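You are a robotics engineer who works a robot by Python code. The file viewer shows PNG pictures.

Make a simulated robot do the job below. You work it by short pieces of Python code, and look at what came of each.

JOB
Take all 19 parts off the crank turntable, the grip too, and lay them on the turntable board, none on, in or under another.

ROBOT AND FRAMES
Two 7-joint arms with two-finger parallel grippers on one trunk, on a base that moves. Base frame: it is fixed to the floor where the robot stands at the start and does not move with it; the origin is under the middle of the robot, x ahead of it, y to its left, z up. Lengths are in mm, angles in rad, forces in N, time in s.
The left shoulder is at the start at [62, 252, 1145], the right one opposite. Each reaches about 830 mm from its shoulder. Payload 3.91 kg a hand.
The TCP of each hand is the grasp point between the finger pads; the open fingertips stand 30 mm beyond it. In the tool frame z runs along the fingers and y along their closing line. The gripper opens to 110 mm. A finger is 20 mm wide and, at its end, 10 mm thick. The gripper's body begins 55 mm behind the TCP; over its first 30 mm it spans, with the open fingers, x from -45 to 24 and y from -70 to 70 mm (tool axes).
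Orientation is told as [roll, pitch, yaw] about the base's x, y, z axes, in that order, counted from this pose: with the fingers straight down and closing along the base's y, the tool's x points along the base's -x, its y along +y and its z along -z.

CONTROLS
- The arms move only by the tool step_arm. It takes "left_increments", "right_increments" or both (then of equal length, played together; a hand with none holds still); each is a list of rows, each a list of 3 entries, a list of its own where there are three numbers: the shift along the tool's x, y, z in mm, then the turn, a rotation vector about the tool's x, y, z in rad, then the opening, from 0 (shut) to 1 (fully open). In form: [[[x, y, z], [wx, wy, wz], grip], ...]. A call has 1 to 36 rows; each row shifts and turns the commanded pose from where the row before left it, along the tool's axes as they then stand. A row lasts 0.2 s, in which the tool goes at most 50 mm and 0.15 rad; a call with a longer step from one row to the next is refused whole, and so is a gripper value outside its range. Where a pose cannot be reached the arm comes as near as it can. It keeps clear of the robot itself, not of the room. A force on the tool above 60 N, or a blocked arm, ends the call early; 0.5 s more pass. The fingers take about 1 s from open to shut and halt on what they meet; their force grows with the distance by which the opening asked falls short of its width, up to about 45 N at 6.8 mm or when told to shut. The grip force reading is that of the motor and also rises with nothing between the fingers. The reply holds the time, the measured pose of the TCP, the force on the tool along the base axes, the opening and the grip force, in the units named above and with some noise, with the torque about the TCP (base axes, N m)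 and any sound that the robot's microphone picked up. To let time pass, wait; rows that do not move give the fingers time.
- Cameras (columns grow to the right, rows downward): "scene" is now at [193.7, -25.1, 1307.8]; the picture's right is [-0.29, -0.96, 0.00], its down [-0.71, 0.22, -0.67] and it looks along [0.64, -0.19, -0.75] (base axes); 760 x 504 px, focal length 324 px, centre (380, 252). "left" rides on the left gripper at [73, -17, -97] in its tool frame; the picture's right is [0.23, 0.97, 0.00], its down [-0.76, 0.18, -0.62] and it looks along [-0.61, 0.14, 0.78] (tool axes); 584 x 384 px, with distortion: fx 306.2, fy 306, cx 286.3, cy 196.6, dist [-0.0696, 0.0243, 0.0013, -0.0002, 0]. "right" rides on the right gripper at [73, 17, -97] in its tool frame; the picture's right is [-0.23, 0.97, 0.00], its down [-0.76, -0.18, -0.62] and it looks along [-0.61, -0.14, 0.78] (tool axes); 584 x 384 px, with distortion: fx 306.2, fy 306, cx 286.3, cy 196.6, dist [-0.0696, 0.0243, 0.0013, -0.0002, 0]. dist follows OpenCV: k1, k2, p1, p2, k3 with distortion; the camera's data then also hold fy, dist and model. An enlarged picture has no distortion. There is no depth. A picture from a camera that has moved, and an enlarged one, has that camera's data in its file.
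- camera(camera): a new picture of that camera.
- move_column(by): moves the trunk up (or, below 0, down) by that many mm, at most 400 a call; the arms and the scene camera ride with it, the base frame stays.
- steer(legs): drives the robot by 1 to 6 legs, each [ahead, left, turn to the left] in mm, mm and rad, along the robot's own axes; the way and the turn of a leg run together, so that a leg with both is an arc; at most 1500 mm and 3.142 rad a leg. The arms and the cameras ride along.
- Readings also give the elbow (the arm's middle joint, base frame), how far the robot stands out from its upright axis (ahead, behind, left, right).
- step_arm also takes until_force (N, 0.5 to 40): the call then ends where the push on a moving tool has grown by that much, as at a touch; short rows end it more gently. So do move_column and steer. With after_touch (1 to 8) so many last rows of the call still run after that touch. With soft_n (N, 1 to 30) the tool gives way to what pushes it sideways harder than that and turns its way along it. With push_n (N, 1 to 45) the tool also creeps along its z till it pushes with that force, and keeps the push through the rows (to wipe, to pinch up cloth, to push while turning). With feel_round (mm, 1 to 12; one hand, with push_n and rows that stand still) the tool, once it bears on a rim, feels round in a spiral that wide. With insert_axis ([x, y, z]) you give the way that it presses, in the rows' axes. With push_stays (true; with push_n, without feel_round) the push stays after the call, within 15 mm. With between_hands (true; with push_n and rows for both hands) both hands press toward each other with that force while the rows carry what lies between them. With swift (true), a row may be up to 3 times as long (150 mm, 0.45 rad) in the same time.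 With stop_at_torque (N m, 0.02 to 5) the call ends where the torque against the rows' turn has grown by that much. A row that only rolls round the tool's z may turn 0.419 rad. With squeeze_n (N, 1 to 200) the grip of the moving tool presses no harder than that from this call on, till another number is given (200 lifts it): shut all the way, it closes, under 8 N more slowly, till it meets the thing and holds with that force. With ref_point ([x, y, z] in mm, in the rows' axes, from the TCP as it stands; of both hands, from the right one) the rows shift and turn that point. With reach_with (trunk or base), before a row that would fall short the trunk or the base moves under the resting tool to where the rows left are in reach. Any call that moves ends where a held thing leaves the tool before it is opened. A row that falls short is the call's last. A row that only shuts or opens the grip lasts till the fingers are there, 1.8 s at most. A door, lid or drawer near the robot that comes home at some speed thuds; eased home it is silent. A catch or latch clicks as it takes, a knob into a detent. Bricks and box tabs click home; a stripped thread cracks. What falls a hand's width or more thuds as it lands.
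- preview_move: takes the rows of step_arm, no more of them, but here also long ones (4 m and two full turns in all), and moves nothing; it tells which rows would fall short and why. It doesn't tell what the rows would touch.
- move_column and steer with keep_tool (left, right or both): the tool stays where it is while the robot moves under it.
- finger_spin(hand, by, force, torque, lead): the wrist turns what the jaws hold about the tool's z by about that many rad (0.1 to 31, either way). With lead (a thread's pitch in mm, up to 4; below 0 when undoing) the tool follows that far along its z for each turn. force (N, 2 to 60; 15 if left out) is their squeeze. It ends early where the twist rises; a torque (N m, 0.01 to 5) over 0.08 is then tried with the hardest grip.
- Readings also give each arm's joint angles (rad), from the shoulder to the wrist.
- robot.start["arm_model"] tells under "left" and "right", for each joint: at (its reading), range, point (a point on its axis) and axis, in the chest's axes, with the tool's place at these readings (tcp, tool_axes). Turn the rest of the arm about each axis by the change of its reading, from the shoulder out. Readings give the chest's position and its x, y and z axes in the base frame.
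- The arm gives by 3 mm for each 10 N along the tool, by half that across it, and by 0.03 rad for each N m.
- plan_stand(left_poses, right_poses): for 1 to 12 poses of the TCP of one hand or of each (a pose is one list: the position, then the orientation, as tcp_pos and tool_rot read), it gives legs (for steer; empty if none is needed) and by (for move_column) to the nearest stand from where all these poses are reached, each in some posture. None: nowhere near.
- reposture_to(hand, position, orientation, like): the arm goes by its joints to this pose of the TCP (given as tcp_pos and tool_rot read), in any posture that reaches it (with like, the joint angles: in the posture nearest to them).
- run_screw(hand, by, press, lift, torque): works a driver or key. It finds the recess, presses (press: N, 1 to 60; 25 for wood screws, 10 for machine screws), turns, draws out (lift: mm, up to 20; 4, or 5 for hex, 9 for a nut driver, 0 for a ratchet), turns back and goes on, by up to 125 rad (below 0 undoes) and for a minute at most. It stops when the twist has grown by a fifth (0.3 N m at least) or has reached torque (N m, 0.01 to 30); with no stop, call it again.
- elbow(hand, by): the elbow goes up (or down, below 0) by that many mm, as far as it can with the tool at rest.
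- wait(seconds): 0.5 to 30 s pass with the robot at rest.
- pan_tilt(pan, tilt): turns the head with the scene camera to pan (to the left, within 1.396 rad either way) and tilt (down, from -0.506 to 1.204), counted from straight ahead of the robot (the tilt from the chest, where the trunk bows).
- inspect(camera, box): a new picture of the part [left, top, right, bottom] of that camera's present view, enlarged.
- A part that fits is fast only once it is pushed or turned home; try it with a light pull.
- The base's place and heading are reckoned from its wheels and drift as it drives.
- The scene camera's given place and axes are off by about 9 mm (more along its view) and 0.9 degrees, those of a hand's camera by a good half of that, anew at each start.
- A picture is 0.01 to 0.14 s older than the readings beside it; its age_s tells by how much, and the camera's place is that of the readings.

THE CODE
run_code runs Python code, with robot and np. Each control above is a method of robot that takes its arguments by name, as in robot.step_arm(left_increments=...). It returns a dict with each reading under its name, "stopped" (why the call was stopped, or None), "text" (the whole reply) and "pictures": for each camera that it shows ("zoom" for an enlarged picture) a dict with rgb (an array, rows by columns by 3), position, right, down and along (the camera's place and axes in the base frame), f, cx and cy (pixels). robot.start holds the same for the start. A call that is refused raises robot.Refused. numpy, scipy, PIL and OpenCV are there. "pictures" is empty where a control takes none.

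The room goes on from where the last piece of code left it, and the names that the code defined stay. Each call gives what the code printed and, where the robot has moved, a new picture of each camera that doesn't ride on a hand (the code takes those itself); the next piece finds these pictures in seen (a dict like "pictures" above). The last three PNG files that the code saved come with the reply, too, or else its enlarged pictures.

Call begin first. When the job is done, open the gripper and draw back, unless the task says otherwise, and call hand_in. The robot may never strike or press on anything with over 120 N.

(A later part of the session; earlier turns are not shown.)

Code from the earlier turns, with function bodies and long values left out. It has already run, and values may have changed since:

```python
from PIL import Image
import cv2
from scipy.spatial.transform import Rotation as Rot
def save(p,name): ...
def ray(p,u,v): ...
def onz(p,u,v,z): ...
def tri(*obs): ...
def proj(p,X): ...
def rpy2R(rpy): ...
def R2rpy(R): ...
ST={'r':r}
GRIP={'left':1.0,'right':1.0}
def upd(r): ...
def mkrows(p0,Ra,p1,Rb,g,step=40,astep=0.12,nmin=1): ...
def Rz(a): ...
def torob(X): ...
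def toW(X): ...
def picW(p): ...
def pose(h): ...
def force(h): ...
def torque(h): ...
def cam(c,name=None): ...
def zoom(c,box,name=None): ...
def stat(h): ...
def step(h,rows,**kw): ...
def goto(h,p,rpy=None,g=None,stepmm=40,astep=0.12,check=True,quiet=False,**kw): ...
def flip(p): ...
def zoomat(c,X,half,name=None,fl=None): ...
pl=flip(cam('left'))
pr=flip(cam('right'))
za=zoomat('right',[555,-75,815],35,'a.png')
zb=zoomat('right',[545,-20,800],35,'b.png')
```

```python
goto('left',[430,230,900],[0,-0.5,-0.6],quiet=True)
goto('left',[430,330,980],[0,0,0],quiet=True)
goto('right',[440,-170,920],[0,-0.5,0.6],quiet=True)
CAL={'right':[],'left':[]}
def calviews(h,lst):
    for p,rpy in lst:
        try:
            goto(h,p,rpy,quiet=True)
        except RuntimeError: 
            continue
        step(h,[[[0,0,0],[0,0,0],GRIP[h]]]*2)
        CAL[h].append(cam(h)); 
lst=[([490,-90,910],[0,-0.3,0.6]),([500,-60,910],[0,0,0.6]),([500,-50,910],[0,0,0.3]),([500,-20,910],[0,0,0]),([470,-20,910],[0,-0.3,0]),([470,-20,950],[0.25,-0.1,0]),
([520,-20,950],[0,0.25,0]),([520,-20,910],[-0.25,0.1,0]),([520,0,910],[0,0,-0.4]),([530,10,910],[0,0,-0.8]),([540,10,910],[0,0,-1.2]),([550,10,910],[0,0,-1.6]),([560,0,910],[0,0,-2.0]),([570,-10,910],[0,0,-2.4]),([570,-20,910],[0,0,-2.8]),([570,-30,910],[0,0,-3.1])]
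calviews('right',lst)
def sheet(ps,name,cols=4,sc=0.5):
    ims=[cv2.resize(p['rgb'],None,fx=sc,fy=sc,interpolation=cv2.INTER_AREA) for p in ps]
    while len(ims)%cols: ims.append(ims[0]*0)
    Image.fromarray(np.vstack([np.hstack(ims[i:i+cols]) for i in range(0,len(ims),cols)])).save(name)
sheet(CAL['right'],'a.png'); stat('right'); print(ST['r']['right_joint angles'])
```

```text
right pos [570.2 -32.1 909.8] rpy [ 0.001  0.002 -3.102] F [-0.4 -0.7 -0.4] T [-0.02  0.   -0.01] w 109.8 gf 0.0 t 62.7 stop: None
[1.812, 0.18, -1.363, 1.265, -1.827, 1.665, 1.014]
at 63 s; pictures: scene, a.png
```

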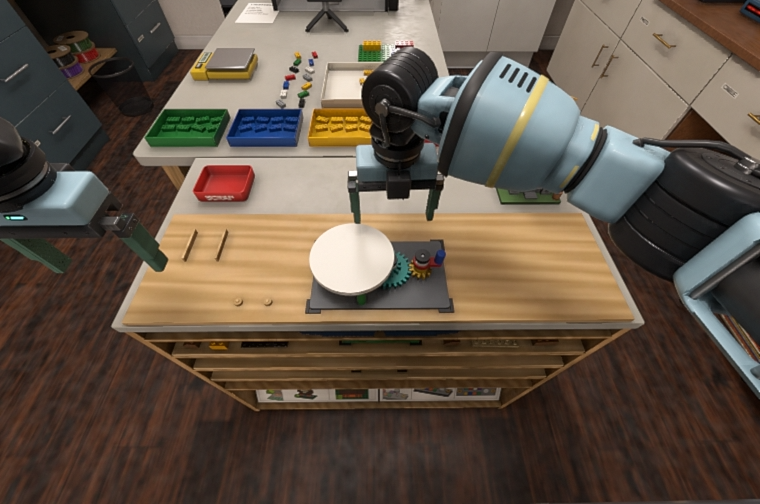

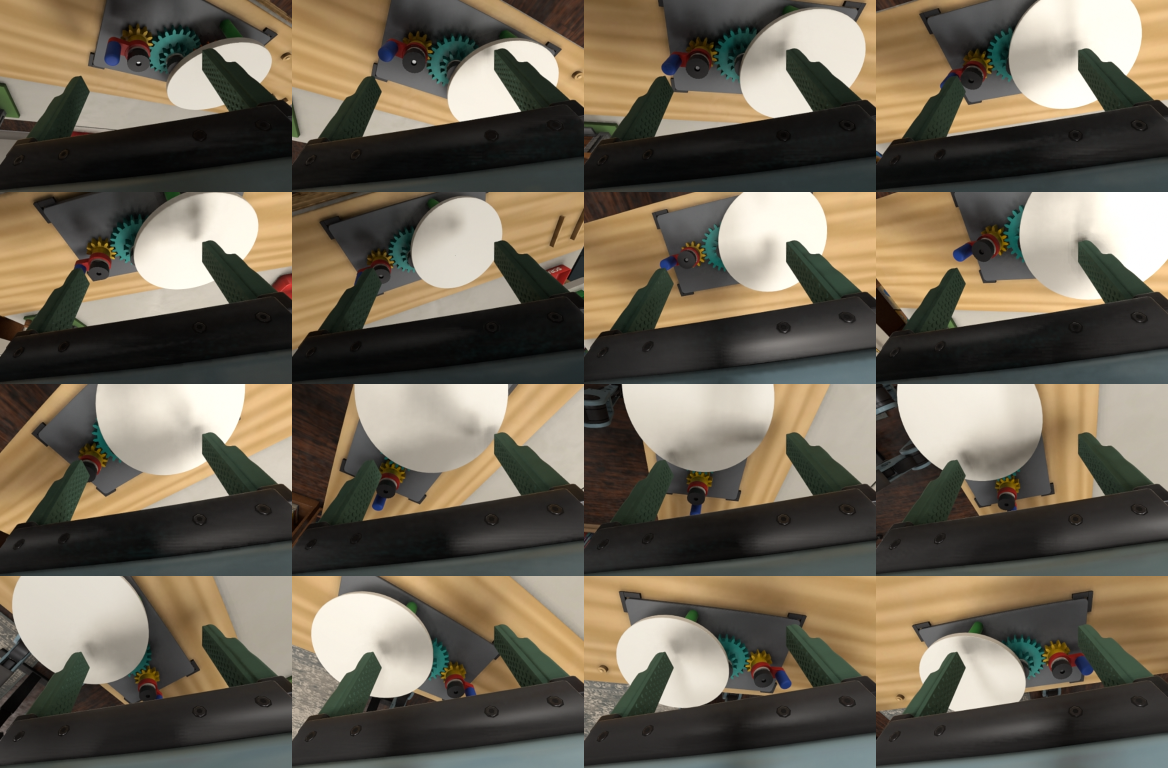

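```python
from scipy.optimize import least_squares
from scipy import ndimage as ndi
def corr(p,x):
    q=dict(p); M=np.stack([p['right'],p['down'],p['along']],1)
    sg=np.array([-1,-1,1.]) if p.get('flipped') else np.ones(3)
    q['position']=p['position']+M@(x[:3]*sg); M2=M@Rot.from_rotvec(x[3:6]*sg).as_matrix()
    q['right'],q['down'],q['along']=M2.T; return q
def rays(p,uv):
    uv=np.array(uv,float).reshape(-1,1,2)
    K=np.array([[p['f'],0,p['cx']],[0,p.get('fy',p['f']),p['cy']],[0,0,1.]])
    d=np.array(p['dist'],float) if p.get('dist') is not None else np.zeros(5)
    xy=cv2.undistortPoints(uv,K,d)[:,0]
    return np.c_[xy,np.ones(len(xy))]
def gmask(ps):
    st=np.stack([p['rgb'].astype(float) for p in ps]); mx=st.max(3).max(0)
    return mx
mx=gmask(CAL['right'])
GM={}
m=np.zeros((384,584),np.uint8)
cv2.fillPoly(m,[np.array([[0,384],[0,285],[50,268],[90,215],[120,175],[145,146],[168,146],[184,182],[150,262],[455,218],[400,145],[400,96],[425,92],[480,122],[545,195],[584,205],[584,384]])],1)
GM['right']=m>0
def platpts(p,h):
    im=cv2.GaussianBlur(p['rgb'].astype(np.float32),(0,0),0.8)
    b=im[...,2]; sat=(im[...,0]-im[...,2])/(im[...,0]+1)
    mk=((b>125)&(sat<0.22)&~GM[h]).astype(np.uint8)
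    mk=cv2.morphologyEx(mk,cv2.MORPH_OPEN,np.ones((5,5)))
    n,lab=cv2.connectedComponents(mk); u,v=proj(p,[528,40,825])[0]
    best=0;bl=0
    yy,xx=np.mgrid[:384,:584]; near=(xx-u)**2+(yy-v)**2<70**2
    for i in range(1,n):
        s=((lab==i)&near).sum()
        if s>best:best,bl=s,i
    c=max(cv2.findContours((lab==bl).astype(np.uint8),cv2.RETR_EXTERNAL,cv2.CHAIN_APPROX_NONE)[0],key=len)[:,0]
    dm=cv2.dilate(GM[h].astype(np.uint8),np.ones((9,9)))>0
    ok=~dm[c[:,1],c[:,0]]&(c[:,0]>2)&(c[:,0]<581)&(c[:,1]>2)
    return c[ok][::4].astype(float)
PP=[platpts(p,'right') for p in CAL['right']]
def resid(x,ps,RR):
    out=[]
    for p,rr in zip(ps,RR):
        q=corr(p,x[:6]); D=rr@np.stack([q['right'],q['down'],q['along']]); o=q['position']
        zs=np.linspace(x[8],x[8]-x[10],5)
        t=(zs[None]-o[2])/D[:,2:3]
        r=np.hypot(o[0]+t*D[:,0:1]-x[6],o[1]+t*D[:,1:2]-x[7]).min(1)-x[9]
        out.append(r)
    return np.concatenate(out)
RR=[rays(p,c) for p,c in zip(CAL['right'],PP)]
x0=np.r_[np.zeros(6),528,40,825,70,8]
s=least_squares(resid,x0,args=(CAL['right'],RR),loss='soft_l1',f_scale=1.0,x_scale=[1,1,1,.005,.005,.005,1,1,1,1,1])
s=least_squares(resid,s.x,args=(CAL['right'],RR),loss='cauchy',f_scale=0.5,x_scale=[1,1,1,.005,.005,.005,1,1,1,1,1])
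print(s.x.round(4),np.median(abs(s.fun)),np.percentile(abs(s.fun),80)); xR=s.x
vis=[]
for p,c in zip(CAL['right'],PP):
    q=dict(p);im=p['rgb'].copy()
    for u,v in c: cv2.circle(im,(int(u),int(v)),2,(255,0,0),-1)
    q['rgb']=im;vis.append(q)
sheet(vis,'a.png')
```

```text
[ -0.088   3.823   5.223  -0.003   0.018   0.001 512.447  39.111 852.581
  69.039  -1.461] 0.5948997497934414 1.5795970582493313
at 63 s; pictures: a.png
```

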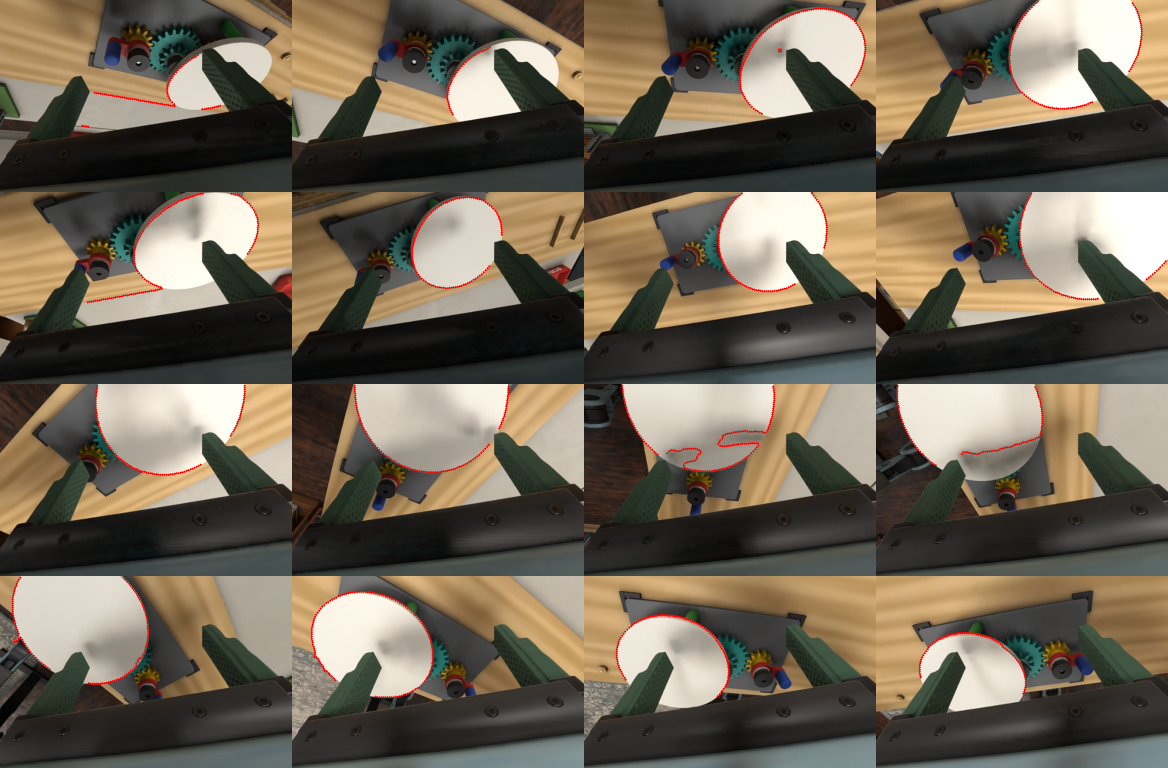

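```python
C=[corr(p,xR[:6]) for p in CAL['right']]
def sh(i,u,v): return (C[i],(u-292*(i%4))*2,(v-192*(i//4))*2)
print('nut',tri(sh(0,138,62),sh(1,414,62),sh(2,697,68),sh(14,762,674),sh(15,1057,664),sh(13,455,690)))
print('NR',tri(sh(4,35,203),sh(6,651,214),sh(8,32,434)))
print('FR',tri(sh(0,89,65),sh(1,373,76),sh(15,1092,593),sh(14,812,612)))
print('FL',tri(sh(14,620,592),sh(15,914,623)))
print('NL',tri(sh(0,272,32),sh(2,866,4)))
```

```text
nut (array([514.407, -76.833, 847.498]), [0.6, 0.2, 2.5, 1.3, 4.7, 4.8])
NR (array([ 436.41 , -132.965,  792.211]), [1.8, 1.0, 0.9])
FR (array([ 586.746, -130.596,  797.731]), [1.6, 3.7, 3.6, 7.8])
FL (array([583.86 , 124.832, 778.37 ]), [1.8, 1.8])
NL (array([440.628, 138.396, 772.072]), [1.7, 1.7])
at 63 s; pictures: none, as the robot has not moved
```

```python
from PIL import ImageDraw
def crops(ps,X,name,half=24,sc=4,cols=6,h='right',mask=True):
    tiles=[];info={}
    for i,p in enumerate(ps):
        if (np.array(X)-p['position'])@p['along']<20: continue
        u,v=proj(p,X)[0];u=int(round(u));v=int(round(v))
        if not(4<u<580 and 4<v<380) or (mask and GM[h][v,u]): continue
        im=np.pad(p['rgb'],((half,half),(half,half),(0,0)))[v:v+2*half,u:u+2*half]
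        im=(255*(im/255.)**0.65).astype(np.uint8)
        t=Image.fromarray(cv2.resize(im,None,fx=sc,fy=sc,interpolation=cv2.INTER_CUBIC));ImageDraw.Draw(t).text((2,2),str(i),fill=(255,0,0))
        info[len(tiles)]=(i,u-half,v-half);tiles.append(np.array(t))
    while len(tiles)%cols: tiles.append(tiles[0]*0)
    Image.fromarray(np.vstack([np.hstack(tiles[i:i+cols]) for i in range(0,len(tiles),cols)])).save(name)
    S=2*half*sc
    def pick(x,y):
        i,u0,v0=info[int(y//S)*cols+int(x//S)]
        return i,u0+(x%S+.5)/sc-.5,v0+(y%S+.5)/sc-.5
    return pick
pk1=crops(C,[514,-77,847],'a.png')
pk2=crops(C,[587,-131,795],'b.png')
pk3=crops(C,[436,-133,792],'c.png')
```

```text
at 63 s; pictures: a.png, b.png, c.png
```

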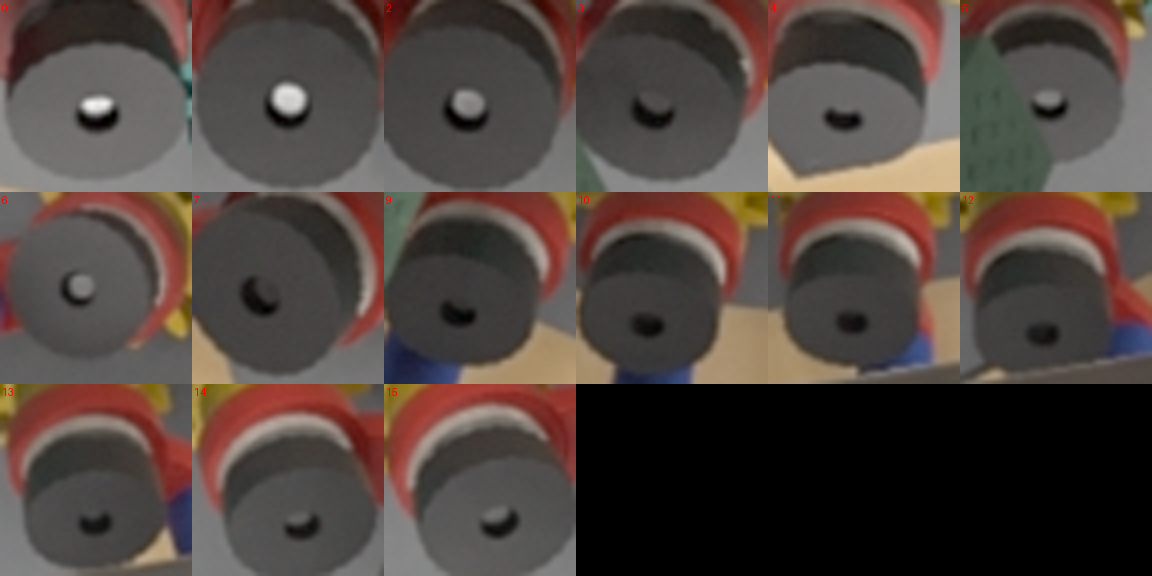

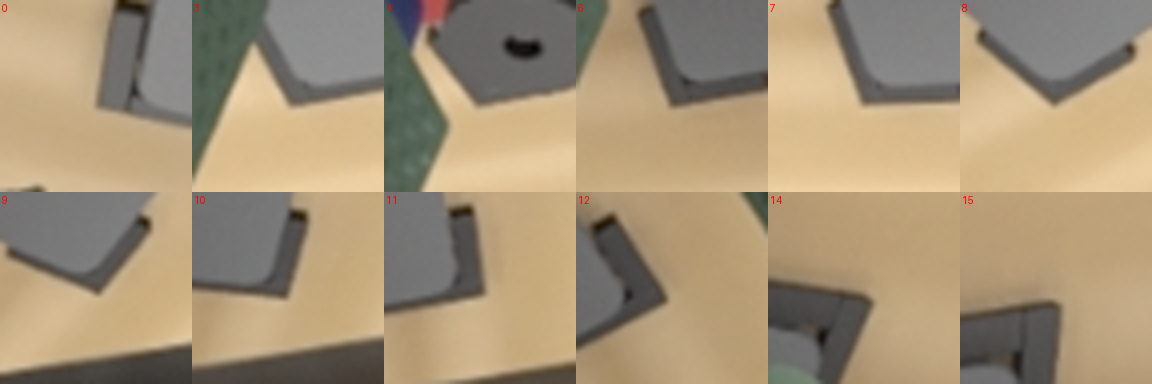

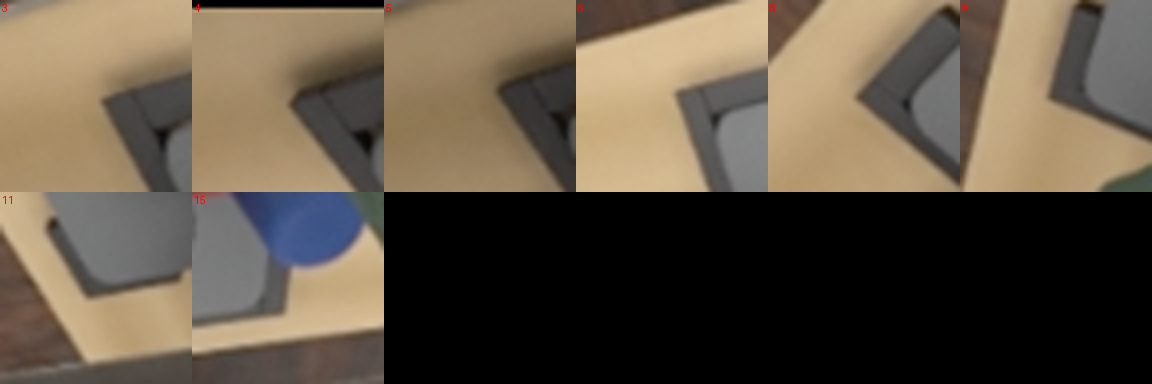

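```python
OBS={'nut':[pk1(*a) for a in [(97,113),(287,104),(466,108),(653,109),(843,117),(1049,105),(78,288),(259,295),(457,311),(647,324),(852,321),(1043,333),(95,521),(301,525),(499,521)]],
'FR':[pk2(*a) for a in [(96,107),(292,106),(478,106),(671,106),(863,103),(1055,105),(100,295),(289,298),(486,294),(668,299),(874,301),(1061,304)]],
'NR':[pk3(*a) for a in [(102,101),(290,104),(497,91),(676,92),(856,97),(1049,97),(88,298),(285,313)]]}
def res2(x,ps,OBS,RR=None,w=0.15):
    Q=[corr(p,x[:6]) for p in ps];out=[]
    for j,(k,ob) in enumerate(OBS.items()):
        X=x[11+3*j:14+3*j]
        for i,u,v in ob: out.append(proj(Q[i],X)[0]-[u,v])
    out=np.concatenate(out)
    if RR is not None:
        xx=x.copy();xx[10]=0
        out=np.r_[out,w*resid(xx,ps,RR)]
    return out
x0=np.r_[xR,514,-77,847,587,-131,795,436,-133,792]
xs=np.r_[1,1,1,.005,.005,.005,np.ones(14)]
s=least_squares(res2,x0,args=(CAL['right'],OBS),loss='soft_l1',x_scale=xs)
print(s.x[:6].round(4),s.x[11:].round(1)); print(s.fun.reshape(-1,2).round(1).T)
xR2=s.x
```

```text
[ 0.432  1.935  1.7   -0.007  0.014  0.003] [ 510.1  -79.   852.2  587.  -133.1  795.4  432.4 -131.3  794.6]
[[ 0.  -0.5  0.2 -0.7  1.1 -1.  -0.1  0.8 -0.1  1.2 -0.7  1.1  0.5 -0.8
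  -0.7 -0.2 -0.9  0.6  0.1  0.3  0.5 -0.2  0.7 -0.6  1.5 -0.6  0.2 -0.6
   0.7 -1.8  0.2  1.   0.1 -0.2 -0.5]
 [ 0.2 -0.7 -0.8 -0.3  0.6  1.2 -0.2 -0.1  0.8 -1.2  1.  -0.8  0.1 -0.1
   0.9 -0.1 -0.1  0.3 -0.4 -0.2 -0.2  0.2 -0.5  1.3 -0.   0.   0.1 -1.2
   0.1  1.  -0.3  0.1  0.2 -0.  -0. ]]
at 63 s; pictures: none, as the robot has not moved
```

```python
s=least_squares(res2,xR2,args=(CAL['right'],OBS,RR,0.3),loss='cauchy',x_scale=xs); print(s.x.round(4)); xR3=s.x
goto('right',[500,-200,960],[0,0,-1.6],quiet=True)
goto('right',[430,-330,980],[0,0,0],quiet=True)
lst=[([460,100,960],[0,0,-0.3]),([470,-40,930],[0,-0.3,-0.5]),([490,-70,925],[0,0,-0.5]),([490,-80,925],[0,0,0]),([460,-70,925],[0,-0.35,0]),([470,-60,950],[-0.3,-0.1,0]),
([520,-70,950],[0,0.25,0]),([500,-70,925],[0.25,0.1,0]),([500,-80,925],[0,0,0.5]),([510,-90,925],[0,0,1.0]),([520,-90,925],[0,0,1.6]),([540,-70,925],[0,0,2.3]),([550,-50,925],[0,0,3.0])]
calviews('left',lst)
sheet(CAL['left'],'a.png'); stat('left'); print(ST['r']['left_joint angles'])
```

```text
[  -0.503    4.38     6.507    0.002    0.02    -0.003  512.064   38.812
  853.404   68.98   -16.531  511.675  -77.761  853.895  586.468 -129.928
  797.853  436.402 -129.711  796.533]
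left pos [548.2 -50.3 924.7] rpy [ 0.001 -0.002  3.003] F [-0.3 -0.1  0.2] T [-0.04 -0.    0.01] w 110.1 gf 0.0 t 92.9 stop: None
[2.229, -0.075, -2.03, 1.136, -1.159, 1.246, 0.955]
at 93 s; pictures: scene, a.png
```

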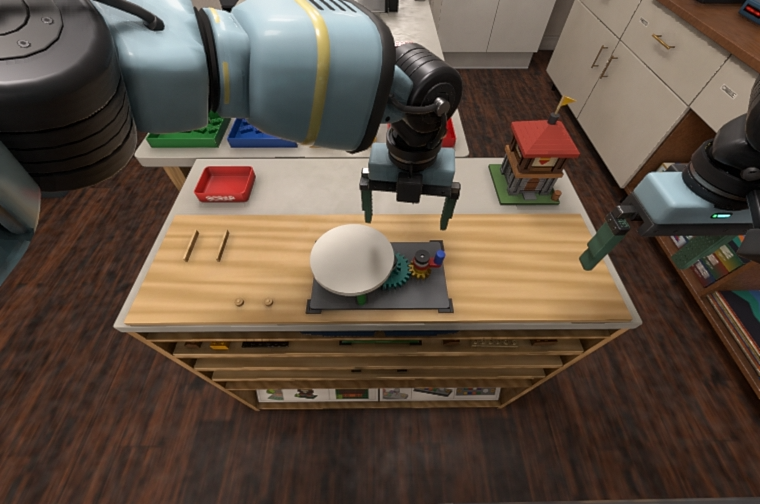

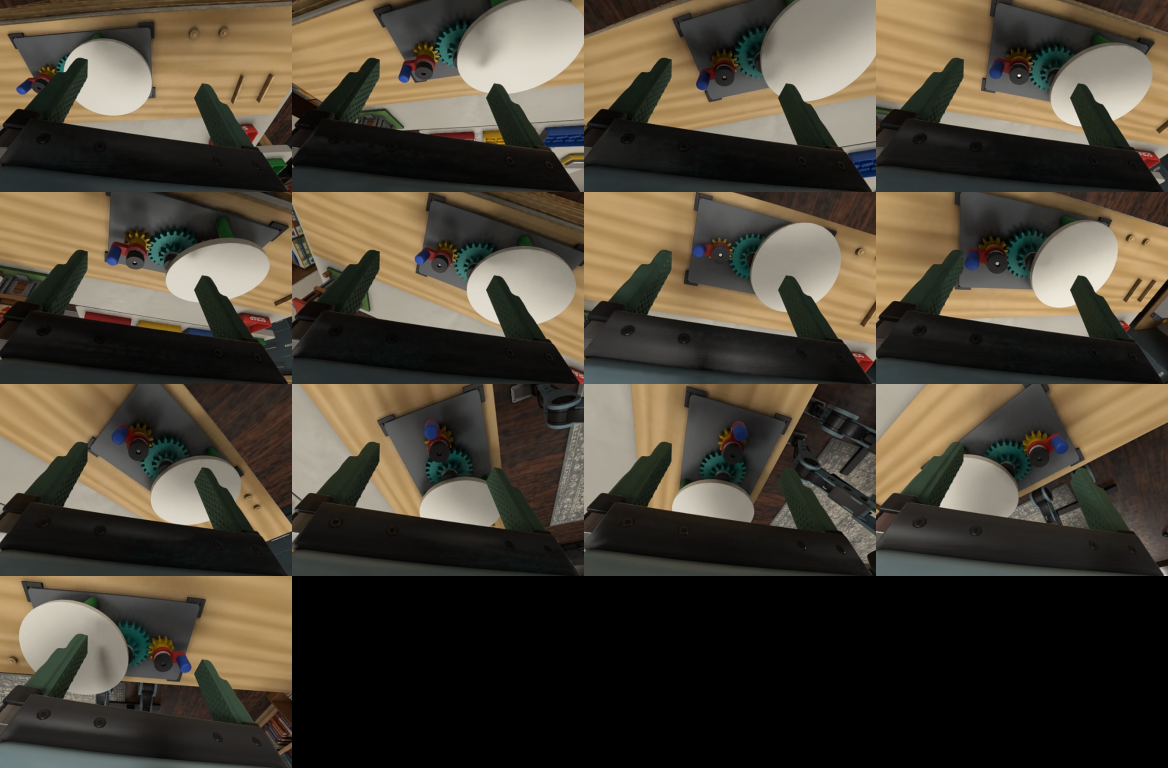

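```python
goto('left',[500,120,970],[0,0,1.5],quiet=True)
goto('left',[430,300,980],[0,0,0],quiet=True)
m=np.zeros((384,584),np.uint8)
cv2.fillPoly(m,[np.array([[0,384],[0,250],[50,215],[112,145],[160,112],[178,120],[175,155],[128,242],[428,285],[386,196],[405,164],[422,168],[460,212],[505,292],[584,330],[584,384]])],1)
GM['left']=m>0
ql1=crops(CAL['left'],xR2[11:14],'a.png',h='left')
ql2=crops(CAL['left'],xR2[14:17],'b.png',h='left')
ql3=crops(CAL['left'],xR2[17:20],'c.png',h='left')
```

```text
at 99 s; pictures: scene, a.png, b.png, c.png
```

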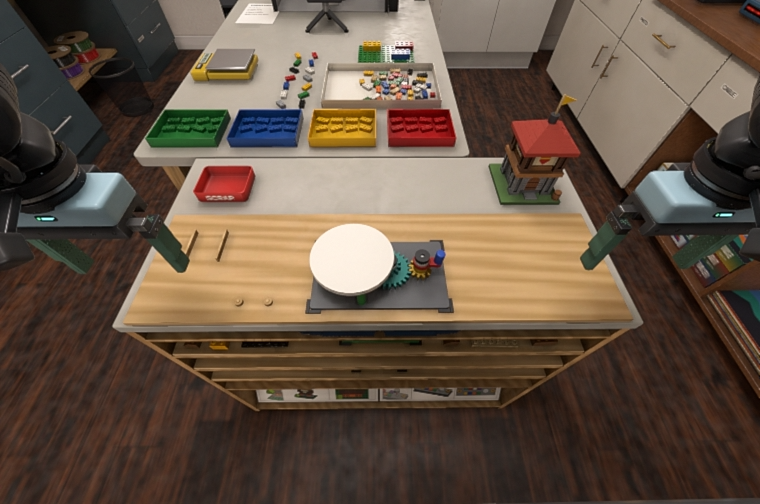

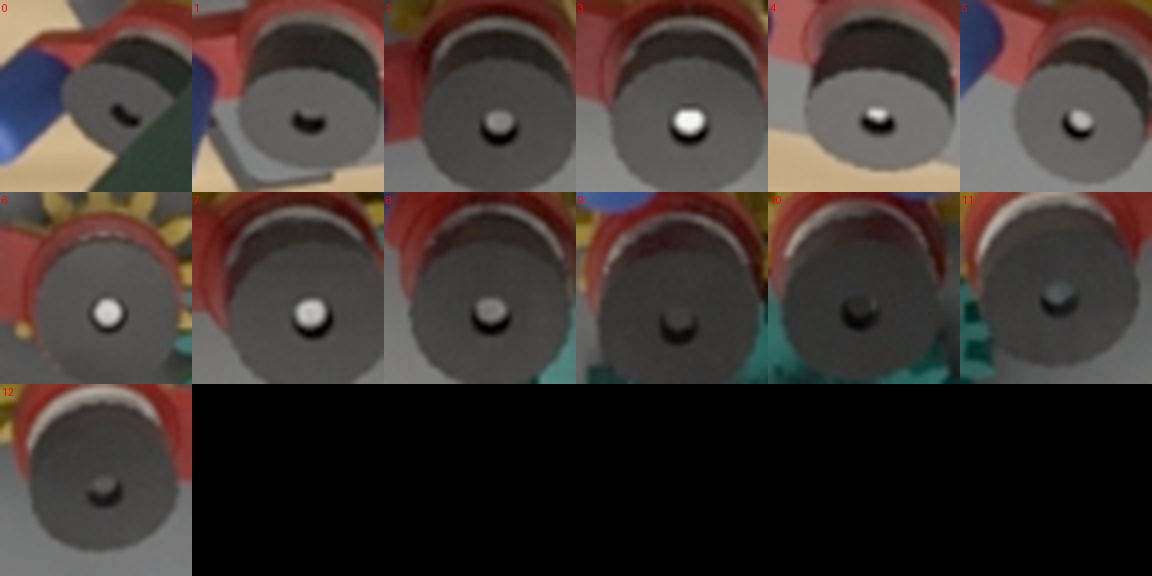

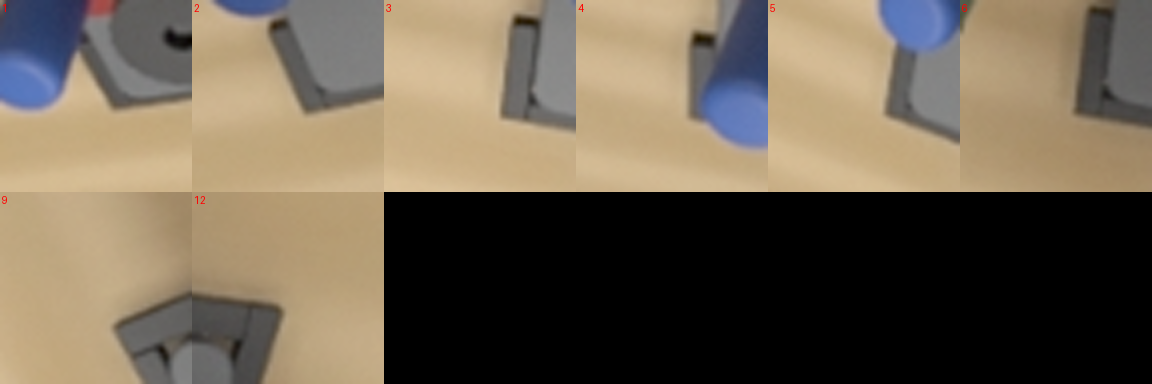

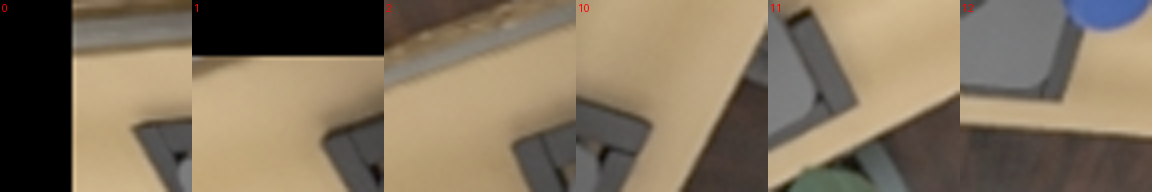

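```python
OBL={'nut':[ql1(*a) for a in [(125,113),(309,120),(499,126),(689,125),(878,121),(1078,124),(108,314),(312,317),(490,315),(679,326),(860,313),(1059,299),(104,491)]],
'FR':[ql2(*a) for a in [(114,110),(306,115),(501,118),(886,114),(1074,114),(114,327),(283,311)]],
'NR':[ql3(*a) for a in [(134,129),(321,143),(512,146),(653,127),(858,104),(1062,101)]]}
x0=xR2.copy();x0[:6]=0
s=least_squares(res2,x0,args=(CAL['left'],OBL),loss='soft_l1',x_scale=xs)
print(s.x[:6].round(4)*[1,1,1,1e3,1e3,1e3],s.x[11:].round(1)); print(s.fun.reshape(-1,2).round(1).T); xL2=s.x
def res3(y):
    a=np.r_[y[:6],np.zeros(5),y[12:]];b=np.r_[y[6:12],np.zeros(5),y[12:]]
    return np.r_[res2(a,CAL['right'],OBS),res2(b,CAL['left'],OBL)]
s=least_squares(res3,np.r_[xR2[:6],xL2[:6],xR2[11:]],loss='soft_l1',x_scale=np.r_[xs[:6],xs[:6],np.ones(9)])
print(s.x[:6]*[1,1,1,1e3,1e3,1e3],s.x[6:12]*[1,1,1,1e3,1e3,1e3],s.x[12:],s.fun.std())
J=s.jac;print(np.sqrt(np.diag(np.linalg.inv(J.T@J)))*0.7)
yJ=s.x
```

```text
[-1.403 -2.855 -3.341 -0.1   -0.8   -2.7  ] [ 511.5  -78.2  851.5  587.6 -131.1  796.5  435.7 -130.4  795.3]
[[-0.1  0.   0.3 -0.7  0.6 -1.7  0.6 -1.   0.3 -0.3  0.8 -0.4 -1.1  0.2
   0.3 -0.  -1.4  0.7  0.4 -0.  -0.3  0.5  0.3  1.  -0.2 -0.4]
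 [ 0.1 -0.1 -0.7  0.  -0.1 -0.3  1.1  0.7  1.3 -1.8 -0.7  1.4  0.1  0.7
  -0.5 -0.2  0.1  0.8 -0.8 -0.   0.4  0.3 -0.4 -1.2  0.5 -0.4]]
[-0.253  1.731  5.158 -6.028 19.329 -5.991] [-1.524 -2.365 -3.65   1.932 -0.367 -2.204] [ 511.326  -78.324  851.743  587.521 -131.037  796.014  435.437 -130.625
  795.201] 0.744221419452221
[0.629 0.797 0.799 0.003 0.003 0.002 0.672 1.035 1.015 0.004 0.003 0.002
 0.181 0.205 0.592 0.394 0.376 0.669 0.407 0.521 0.631]
at 99 s; pictures: none, as the robot has not moved
```

```python
XC={'right':yJ[:6].copy(),'left':yJ[6:12].copy(),'scene':np.zeros(6)}
def cam(c,name=None):
    p=corr(picW(robot.camera(camera=c)['pictures'][c]),XC[c])
    if name: save(p,name)
    return p
def zoom(c,box,name=None):
    p=corr(picW(robot.inspect(camera=c,box=[int(round(b)) for b in box])['pictures']['zoom']),XC[c])
    if name: save(p,name)
    return p
def hold(h,n=2,g=None): return step(h,[[[0,0,0],[0,0,0],GRIP[h] if g is None else g]]*n)
def rel(h,d,g=None,stepmm=10,**kw):
    p,R=pose(h); d=np.array(d,float); n=max(1,int(np.ceil(np.linalg.norm(d)/stepmm-1e-6)))
    return step(h,[[(R.T@d/n).tolist(),[0,0,0],GRIP[h] if g is None else g]]*n,**kw)
goto('right',[500,-260,850],[0,0,0],g=0)
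hold('right',3); stat('right')
zt=zoomat('right',pose('right')[0]+[0,0,-30],25,'a.png')
print(proj(zt,pose('right')[0]+np.array([[-10,0,-30],[10,0,-30],[-10,10,-30],[-10,-10,-30]])))
rel('right',[0,0,-40],stepmm=2,until_force=3); stat('right')
hold('right',3); stat('right')
```

```text
right pos [ 503.2 -261.3  851.9] rpy [-0.006  0.002 -0.001] F [-0.5  0.4  0. ] T [-0.01 -0.03  0.  ] w 0.0 gf 35.1 t 100.7 stop: None
right pos [ 502.7 -261.4  851.9] rpy [-0.004  0.    -0.002] F [ 0.5  0.5 -0.1] T [-0.    0.01 -0.02] w 0.0 gf 35.1 t 101.4 stop: None
[[318.348 295.329]
 [266.019  94.081]
 [198.574 319.723]
 [435.841 271.399]]
right pos [ 500.3 -260.6  821.8] rpy [-0.004  0.    -0.002] F [-1.4  0.8  1.1] T [ 0.04  0.01 -0.01] w 0.0 gf 34.7 t 105.1 stop: stopped in row 16 (right hand): the force on the tool changed by as much as was asked; the commanded pose now lies on the row's line, as far along as the tool got
right pos [ 500.4 -260.5  821.8] rpy [-0.004  0.    -0.002] F [0.  0.2 0.8] T [-0.01  0.02  0.02] w 0.0 gf 34.6 t 105.7 stop: None
at 106 s; pictures: scene, a.png
```

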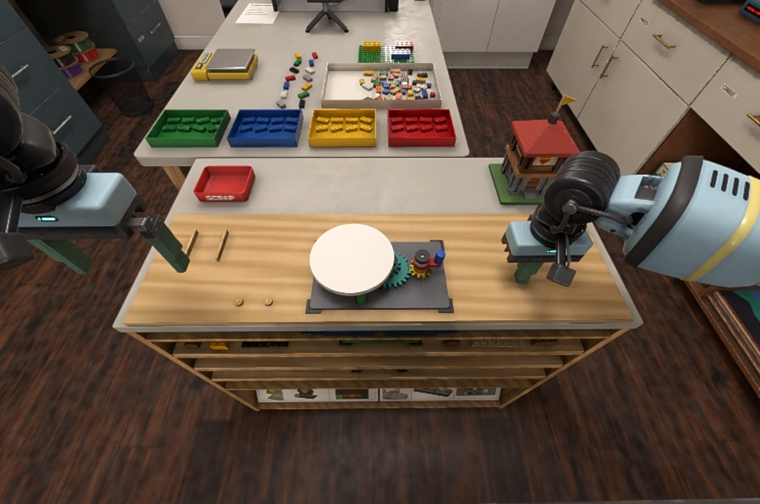

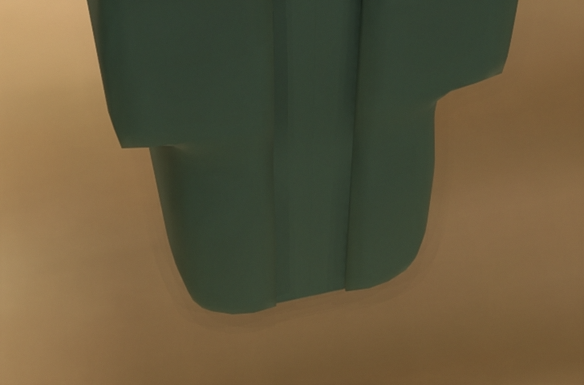

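```python
ZB=791.8
rel('right',[0,0,40],stepmm=20)
goto('right',[430,-330,980],[0,0,0],quiet=True)
goto('left',[470,290,960],[0,0,0],g=1); hold('left',2); stat('left')
A1=flip(cam('left')); save(A1,'a.png')
goto('left',[540,330,900],[0,0,0]); hold('left',2); stat('left')
A2=flip(cam('left')); save(A2,'b.png')
goto('left',[430,300,980],[0,0,0],quiet=True)
```

```text
left pos [469.4 289.7 960.1] rpy [0.002 0.001 0.002] F [-0.   0.1  0.5] T [-0.02 -0.01  0.02] w 110.1 gf 0.0 t 108.6 stop: None
left pos [469.5 289.8 960.1] rpy [ 0.002 -0.001  0.002] F [ 0.3  0.6 -0.1] T [-0.02 -0.01 -0.02] w 110.1 gf 0.1 t 109.1 stop: None
left pos [541.  329.7 898.7] rpy [-0.001  0.004 -0.   ] F [ 0.5 -0.4  0.1] T [0.02 0.03 0.01] w 110.1 gf 0.1 t 110.2 stop: None
left pos [539.6 330.1 899.6] rpy [ 0.002 -0.002  0.   ] F [-0.1 -0.7  0.4] T [ 0.01  0.   -0.02] w 110.1 gf 0.1 t 110.6 stop: None
at 112 s; pictures: scene, a.png, b.png
```

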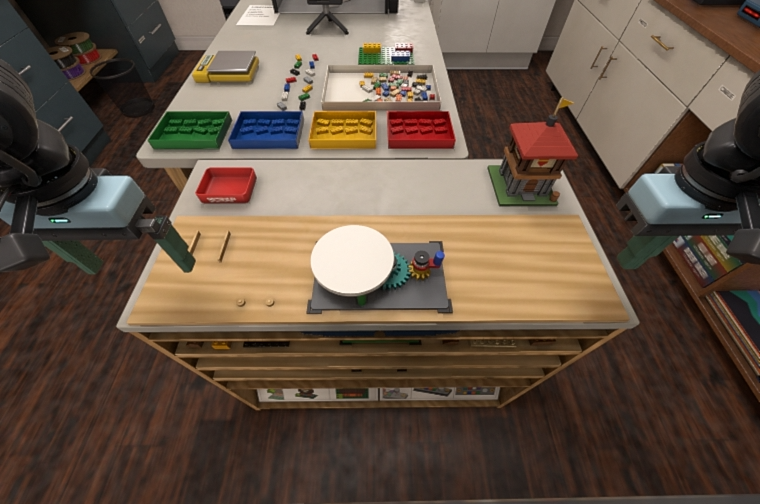

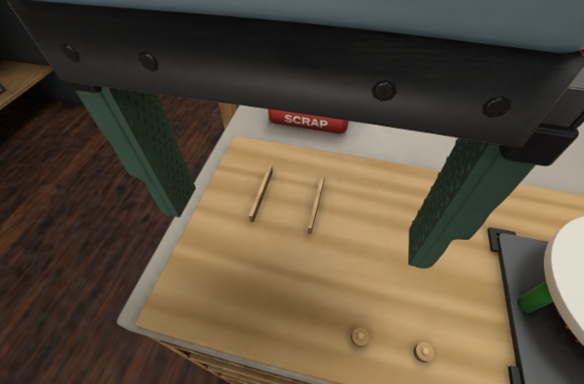

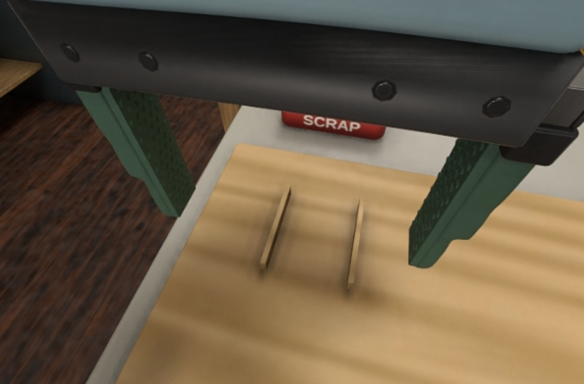

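```python
print('FL',onz(A1,233,137,ZB),onz(A2,238,144,ZB),'NL',onz(A1,135,324,ZB))
print('rail1 near top',tri((A1,251,217),(A2,263,265)),'far',tri((A1,271,168),(A2,289,187)))
print('rail2 near top',tri((A1,310,229),(A2,351,284)),'far',tri((A1,323,178),(A2,359,199)))
print('pegs',onz(A1,360,337,ZB+10),onz(A1,425,352,ZB+10))
s1=zoom('scene',[295,210,465,325],'a.png')
s2=zoom('scene',[110,205,300,335],'b.png')
s3=zoom('scene',[460,205,650,335],'c.png')
```

```text
FL [661.167 415.484 791.8  ] [660.003 414.547 791.8  ] NL [425.818 415.651 791.8  ]
rail1 near top (array([541.03 , 349.964, 807.275]), [1.0, 1.0]) far (array([622.662, 353.96 , 788.984]), [0.5, 0.5])
rail2 near top (array([544.022, 291.488, 801.574]), [1.0, 1.0]) far (array([636.086, 292.467, 772.237]), [0.0, 0.0])
pegs [457.689 232.823 801.8  ] [457.478 182.715 801.8  ]
at 112 s; pictures: a.png, b.png, c.png
```

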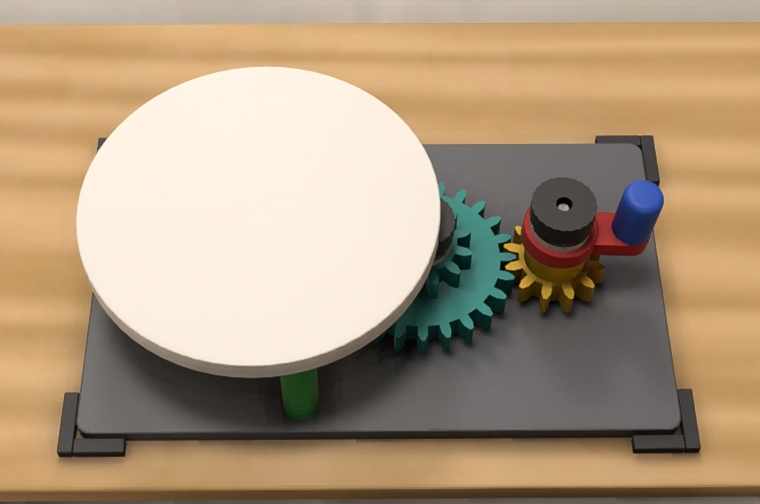

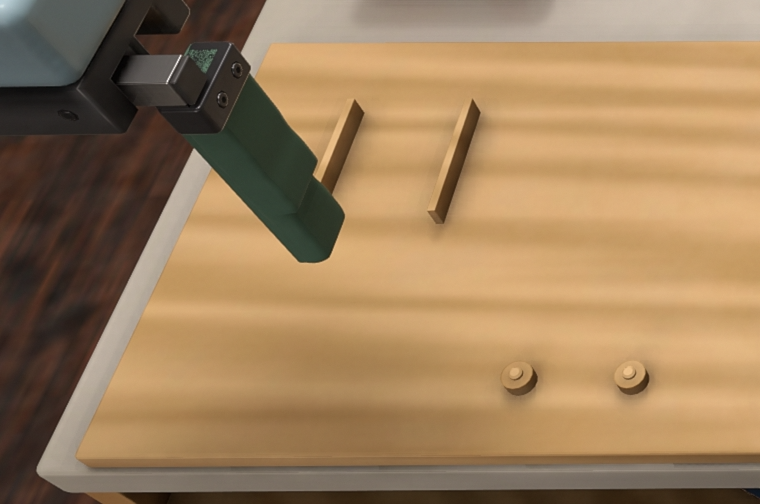

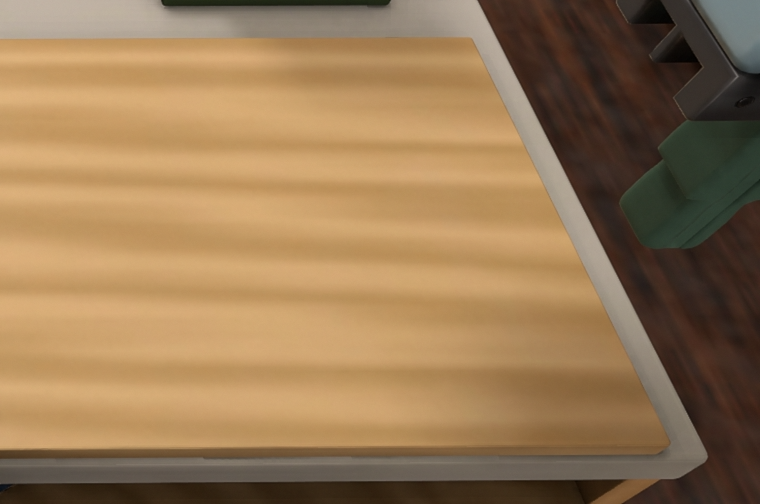

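```python
NUT=yJ[12:15].copy()
pts=[(s1,564,205,NUT),(s1,653,136,yJ[15:18]),(s1,700,445,yJ[18:21]),(s2,270,43,[660.5,415,ZB]),(s2,76,457,[425.8,415.6,ZB]),(s2,518,373,[457.7,232.8,802]),(s2,631,373,[457.5,182.7,802])]
def rs(x): return np.r_[np.concatenate([(proj(corr(p,x),X)[0]-[u,v])/2 for p,u,v,X in pts]),x[:3]/8,x[3:]/0.015]
s=least_squares(rs,np.zeros(6),x_scale=xs[:6]); print(s.x*[1,1,1,1e3,1e3,1e3],s.fun.round(1))
XC['scene']=s.x; s1,s2,s3=[corr(p,s.x) for p in (s1,s2,s3)]
print('FR',onz(s3,472,38,ZB),'NR',onz(s3,671,444,ZB))
print('rail2',onz(s2,438,223,ZB),onz(s2,479,113,ZB),'rail1',onz(s2,364,113,ZB))
print('rail2 top',tri((s2,432,211),(A1,310,229),(A2,351,284)))
print('grip top',tri((s1,643,193),(corr(CAL['left'][6],XC['left']),(699-584)*2,(251-192)*2)))
print('platter',[onz(s1,u,v,852.5).round(1) for u,v in [(77,222),(441,210),(266,67),(255,365)]])
goto('right',[470,-220,930],[0,-0.3,0.5],g=1,quiet=True)
goto('right',[450,-150,850],[0,-0.7,0.8]); hold('right',3)
B1=zoomat('right',[511,-88,828],55,'a.png'); print(B1['position'])
```

```text
[-4.299 -5.386  8.403 -0.649 20.097 11.604] [ 0.6  0.  -0.7 -0.3  0.5  0.9 -0.6  1.3  1.  -0.7 -0.9 -0.3 -0.2 -0.8
 -0.5 -0.7  1.1 -0.   1.3  0.8]
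FR [ 657.155 -433.205  791.8  ] NR [ 418.64  -430.917  791.8  ]
rail2 [544.265 293.838 791.8  ] [612.642 290.975 791.8  ] rail1 [613.311 350.112 791.8  ]
rail2 top (array([542.956, 291.542, 803.849]), [0.1, 1.0, 1.0])
grip top (array([ 509.516, -107.141,  861.706]), [0.4, 0.4])
platter [array([505.2, 109.2, 852.5]), array([509.1, -30.1, 852.5]), array([581.7,  39.3, 852.5]), array([442.8,  39.3, 852.5])]
right pos [ 451.  -149.7  851.2] rpy [ 0.006 -0.705  0.797] F [-0.1 -0.   0.1] T [-0.03 -0.04  0.03] w 110.0 gf 0.1 t 115.1 stop: None
[ 360.523 -220.096  878.296]
at 116 s; pictures: scene, a.png
```

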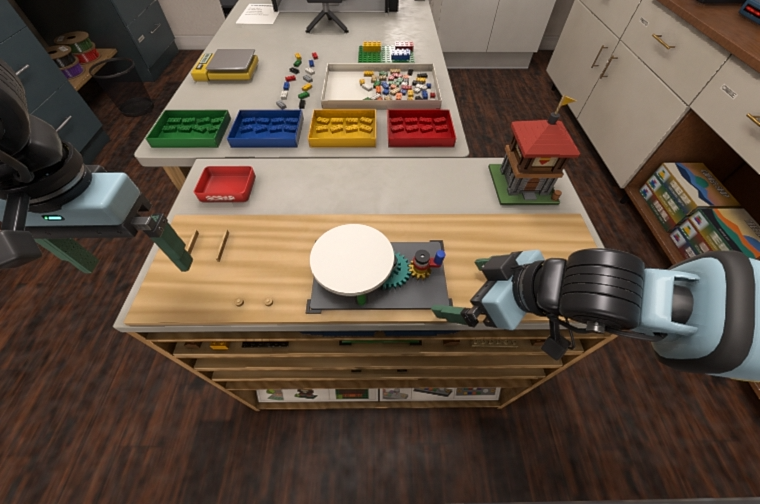

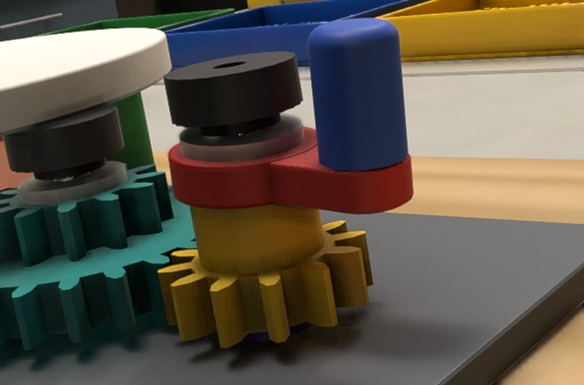

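```python
def rz(p,u,v,ax):
    o,d=ray(p,u,v); a=np.array(ax[:2])-o[:2]; t=(a@d[:2])/(d[:2]@d[:2]); X=o+t*d
    n=np.array([d[1],-d[0]])/np.linalg.norm(d[:2]); return round(float((X[:2]-ax[:2])@n),1),round(float(X[2]),1)
def circ(c,r,z,n=72):
    t=np.linspace(0,2*np.pi,n); return np.c_[c[0]+r*np.cos(t),c[1]+r*np.sin(t),np.full(n,z)]
def overlay(p,items,name=None,sc=1,gam=1):
    im=cv2.resize((255*(p['rgb']/255.)**gam).astype(np.uint8),None,fx=sc,fy=sc,interpolation=cv2.INTER_CUBIC)
    for P in items:
        uv=(proj(p,P)+.5)*sc-.5
        if len(uv)==1: cv2.drawMarker(im,tuple(int(round(a)) for a in uv[0]),(255,0,255),cv2.MARKER_CROSS,9,1)
        else: cv2.polylines(im,[(uv*16).round().astype(np.int32)],False,(255,0,255),1,cv2.LINE_AA,4)
    if name: Image.fromarray(im).save(name)
    return im
A1x=NUT[:2].copy()
for nm,u,v in [('hole',229,65),('nutL top',165,75),('nutR top',296,56),('nutL bot',171,118),('nutR bot',302,99),('neckL',201,133),('neckR',280,122),('washL top',179,137),('washR top',303,122),('washL bot',181,152),('washR bot',305,137),('crankL top',168,154),('crankL bot',173,192),('hubL',197,262),('hubR',326,243),('gearL top',157,272),('gearR top',368,230),('gearR bot',373,281)]:
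    print(nm,rz(B1,u,v,A1x))
G=np.array([509.5,-107.1])
for nm,u,v in [('gL top',307,38),('gR top',398,32),('g top',352,19),('gL bot',320,163),('gR bot',407,157)]: print(nm,rz(B1,u,v,G))
```

```text
hole (-0.8, 852.5)
nutL top (-13.0, 852.7)
nutR top (12.1, 852.2)
nutL bot (-13.4, 844.4)
nutR bot (11.9, 843.8)
neckL (-8.3, 840.5)
neckR (7.0, 840.0)
washL top (-12.5, 840.5)
washR top (11.4, 839.3)
washL bot (-12.7, 837.6)
washR bot (11.3, 836.4)
crankL top (-15.2, 837.7)
crankL bot (-15.6, 830.2)
hubL (-13.4, 815.4)
hubR (12.2, 814.6)
gearL top (-21.4, 815.3)
gearR top (20.7, 816.1)
gearR bot (20.2, 805.5)
gL top (-6.5, 857.5)
gR top (9.2, 856.2)
g top (1.7, 859.6)
gL bot (-7.6, 835.3)
gR bot (7.7, 834.1)
at 116 s; pictures: none, as the robot has not moved
```

```python
def meas(h,n=2):
    hold(h,n); return pose(h)
def fine(h,p,rpy,tol=0.4,it=3,g=None,quiet=False):
    Rb=rpy if np.ndim(rpy)==2 else rpy2R(rpy); p=np.array(p,float)
    if g is not None: GRIP[h]=g
    for k in range(it):
        p0,Ra=meas(h,3)
        ea=np.linalg.norm(Rot.from_matrix(Ra.T@Rb).as_rotvec())
        if np.linalg.norm(p-p0)<tol and ea<0.005: break
        r=step(h,mkrows(p0,Ra,p,Rb,GRIP[h],20,0.1))
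        if r['stopped']: break
    else: hold(h,3)
    if not quiet: stat(h)
def W(mm): return float(np.clip(mm/110.,0,1))
HP=np.pi/2
goto('right',[450,-200,930],[0,-0.3,0.4],quiet=True)
goto('right',[509.5,-107.2,915],[0,0,-HP],g=W(40))
fine('right',[509.5,-107.2,900],[0,0,-HP])
C1=zoomat('right',[509.5,-100,850],50)
overlay(C1,[circ(G,8,837),circ(G,8,857),circ(NUT,12.5,852),circ(NUT,15,837)],'a.png')
print(ST['r']['right_joint angles'])
```

```text
right pos [ 512.6 -106.6  914.7] rpy [ 0.003  0.    -1.572] F [ 0.4  0.5 -0.1] T [-0.01 -0.03  0.01] w 39.5 gf 0.1 t 121.2 stop: None
right pos [ 507.8 -106.7  899.3] rpy [ 0.005  0.001 -1.579] F [ 0.3 -0.1  0.2] T [ 0.   -0.01  0.  ] w 39.5 gf 0.0 t 125.7 stop: None
[1.681, 0.464, -1.281, 1.693, -1.866, 1.728, -0.401]
at 126 s; pictures: scene, a.png
```

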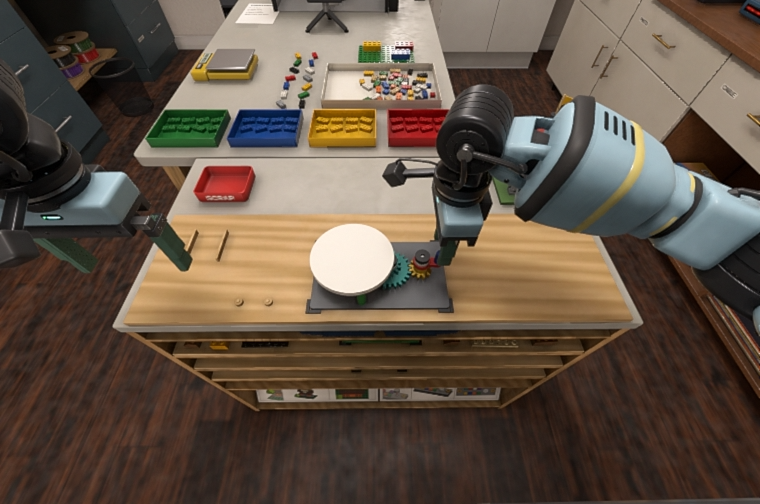

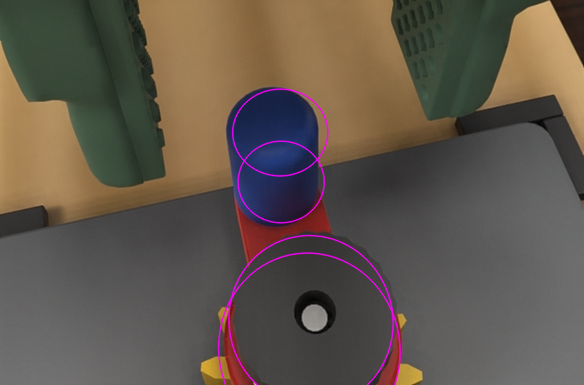

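```python
def log(h,n,dt=0.5):
    for i in range(n):
        upd(robot.wait(seconds=dt)); p,R=pose(h); print(ST['r']['time'],p.round(1),R2rpy(R).round(3),toW(ST['r']['chest position']).round(1))
log('right',5)
rel('right',[2,0,0]); stat('right'); log('right',4)
rel('right',[-1,0,0]); stat('right'); log('right',4)
```

```text
126.2 [ 507.7 -106.6  899.3] [ 0.005  0.001 -1.579] [  46.7   -0.6 1154.3]
126.7 [ 507.7 -106.6  899.4] [ 0.005  0.001 -1.579] [  46.7   -0.6 1154.3]
127.2 [ 507.7 -106.6  899.4] [ 0.005  0.001 -1.579] [  46.7   -0.6 1154.3]
127.8 [ 507.8 -106.7  899.4] [ 0.005  0.001 -1.579] [  46.7   -0.6 1154.3]
128.3 [ 507.8 -106.7  899.3] [ 0.005  0.001 -1.579] [  46.7   -0.6 1154.3]
right pos [ 511.1 -108.   898. ] rpy [ 0.005  0.001 -1.579] F [-0.  -0.2 -0.7] T [0.02 0.01 0.  ] w 39.5 gf 0.2 t 128.7 stop: None
129.2 [ 511.1 -107.9  898.2] [ 0.005  0.001 -1.579] [  46.7   -0.6 1154.3]
129.7 [ 511.1 -108.   898.2] [ 0.005  0.001 -1.579] [  46.7   -0.6 1154.3]
130.2 [ 511.2 -108.1  898.1] [ 0.005  0.001 -1.579] [  46.7   -0.6 1154.3]
130.8 [ 511.2 -108.1  898.1] [ 0.005  0.001 -1.579] [  46.7   -0.6 1154.3]
right pos [ 509.9 -107.9  899.9] rpy [ 0.005  0.001 -1.579] F [ 0.4 -0.4  0.1] T [ 0.01 -0.01  0.  ] w 39.5 gf 0.2 t 131.2 stop: None
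131.7 [ 509.8 -107.9  899.8] [ 0.005  0.001 -1.579] [  46.7   -0.6 1154.3]
132.2 [ 509.9 -108.   899.8] [ 0.005  0.001 -1.579] [  46.7   -0.6 1154.3]
132.7 [ 509.8 -107.9  899.8] [ 0.005  0.001 -1.579] [  46.7   -0.6 1154.3]
133.2 [ 509.8 -107.9  899.8] [ 0.005  0.001 -1.579] [  46.7   -0.6 1154.3]
at 133 s; pictures: scene
```

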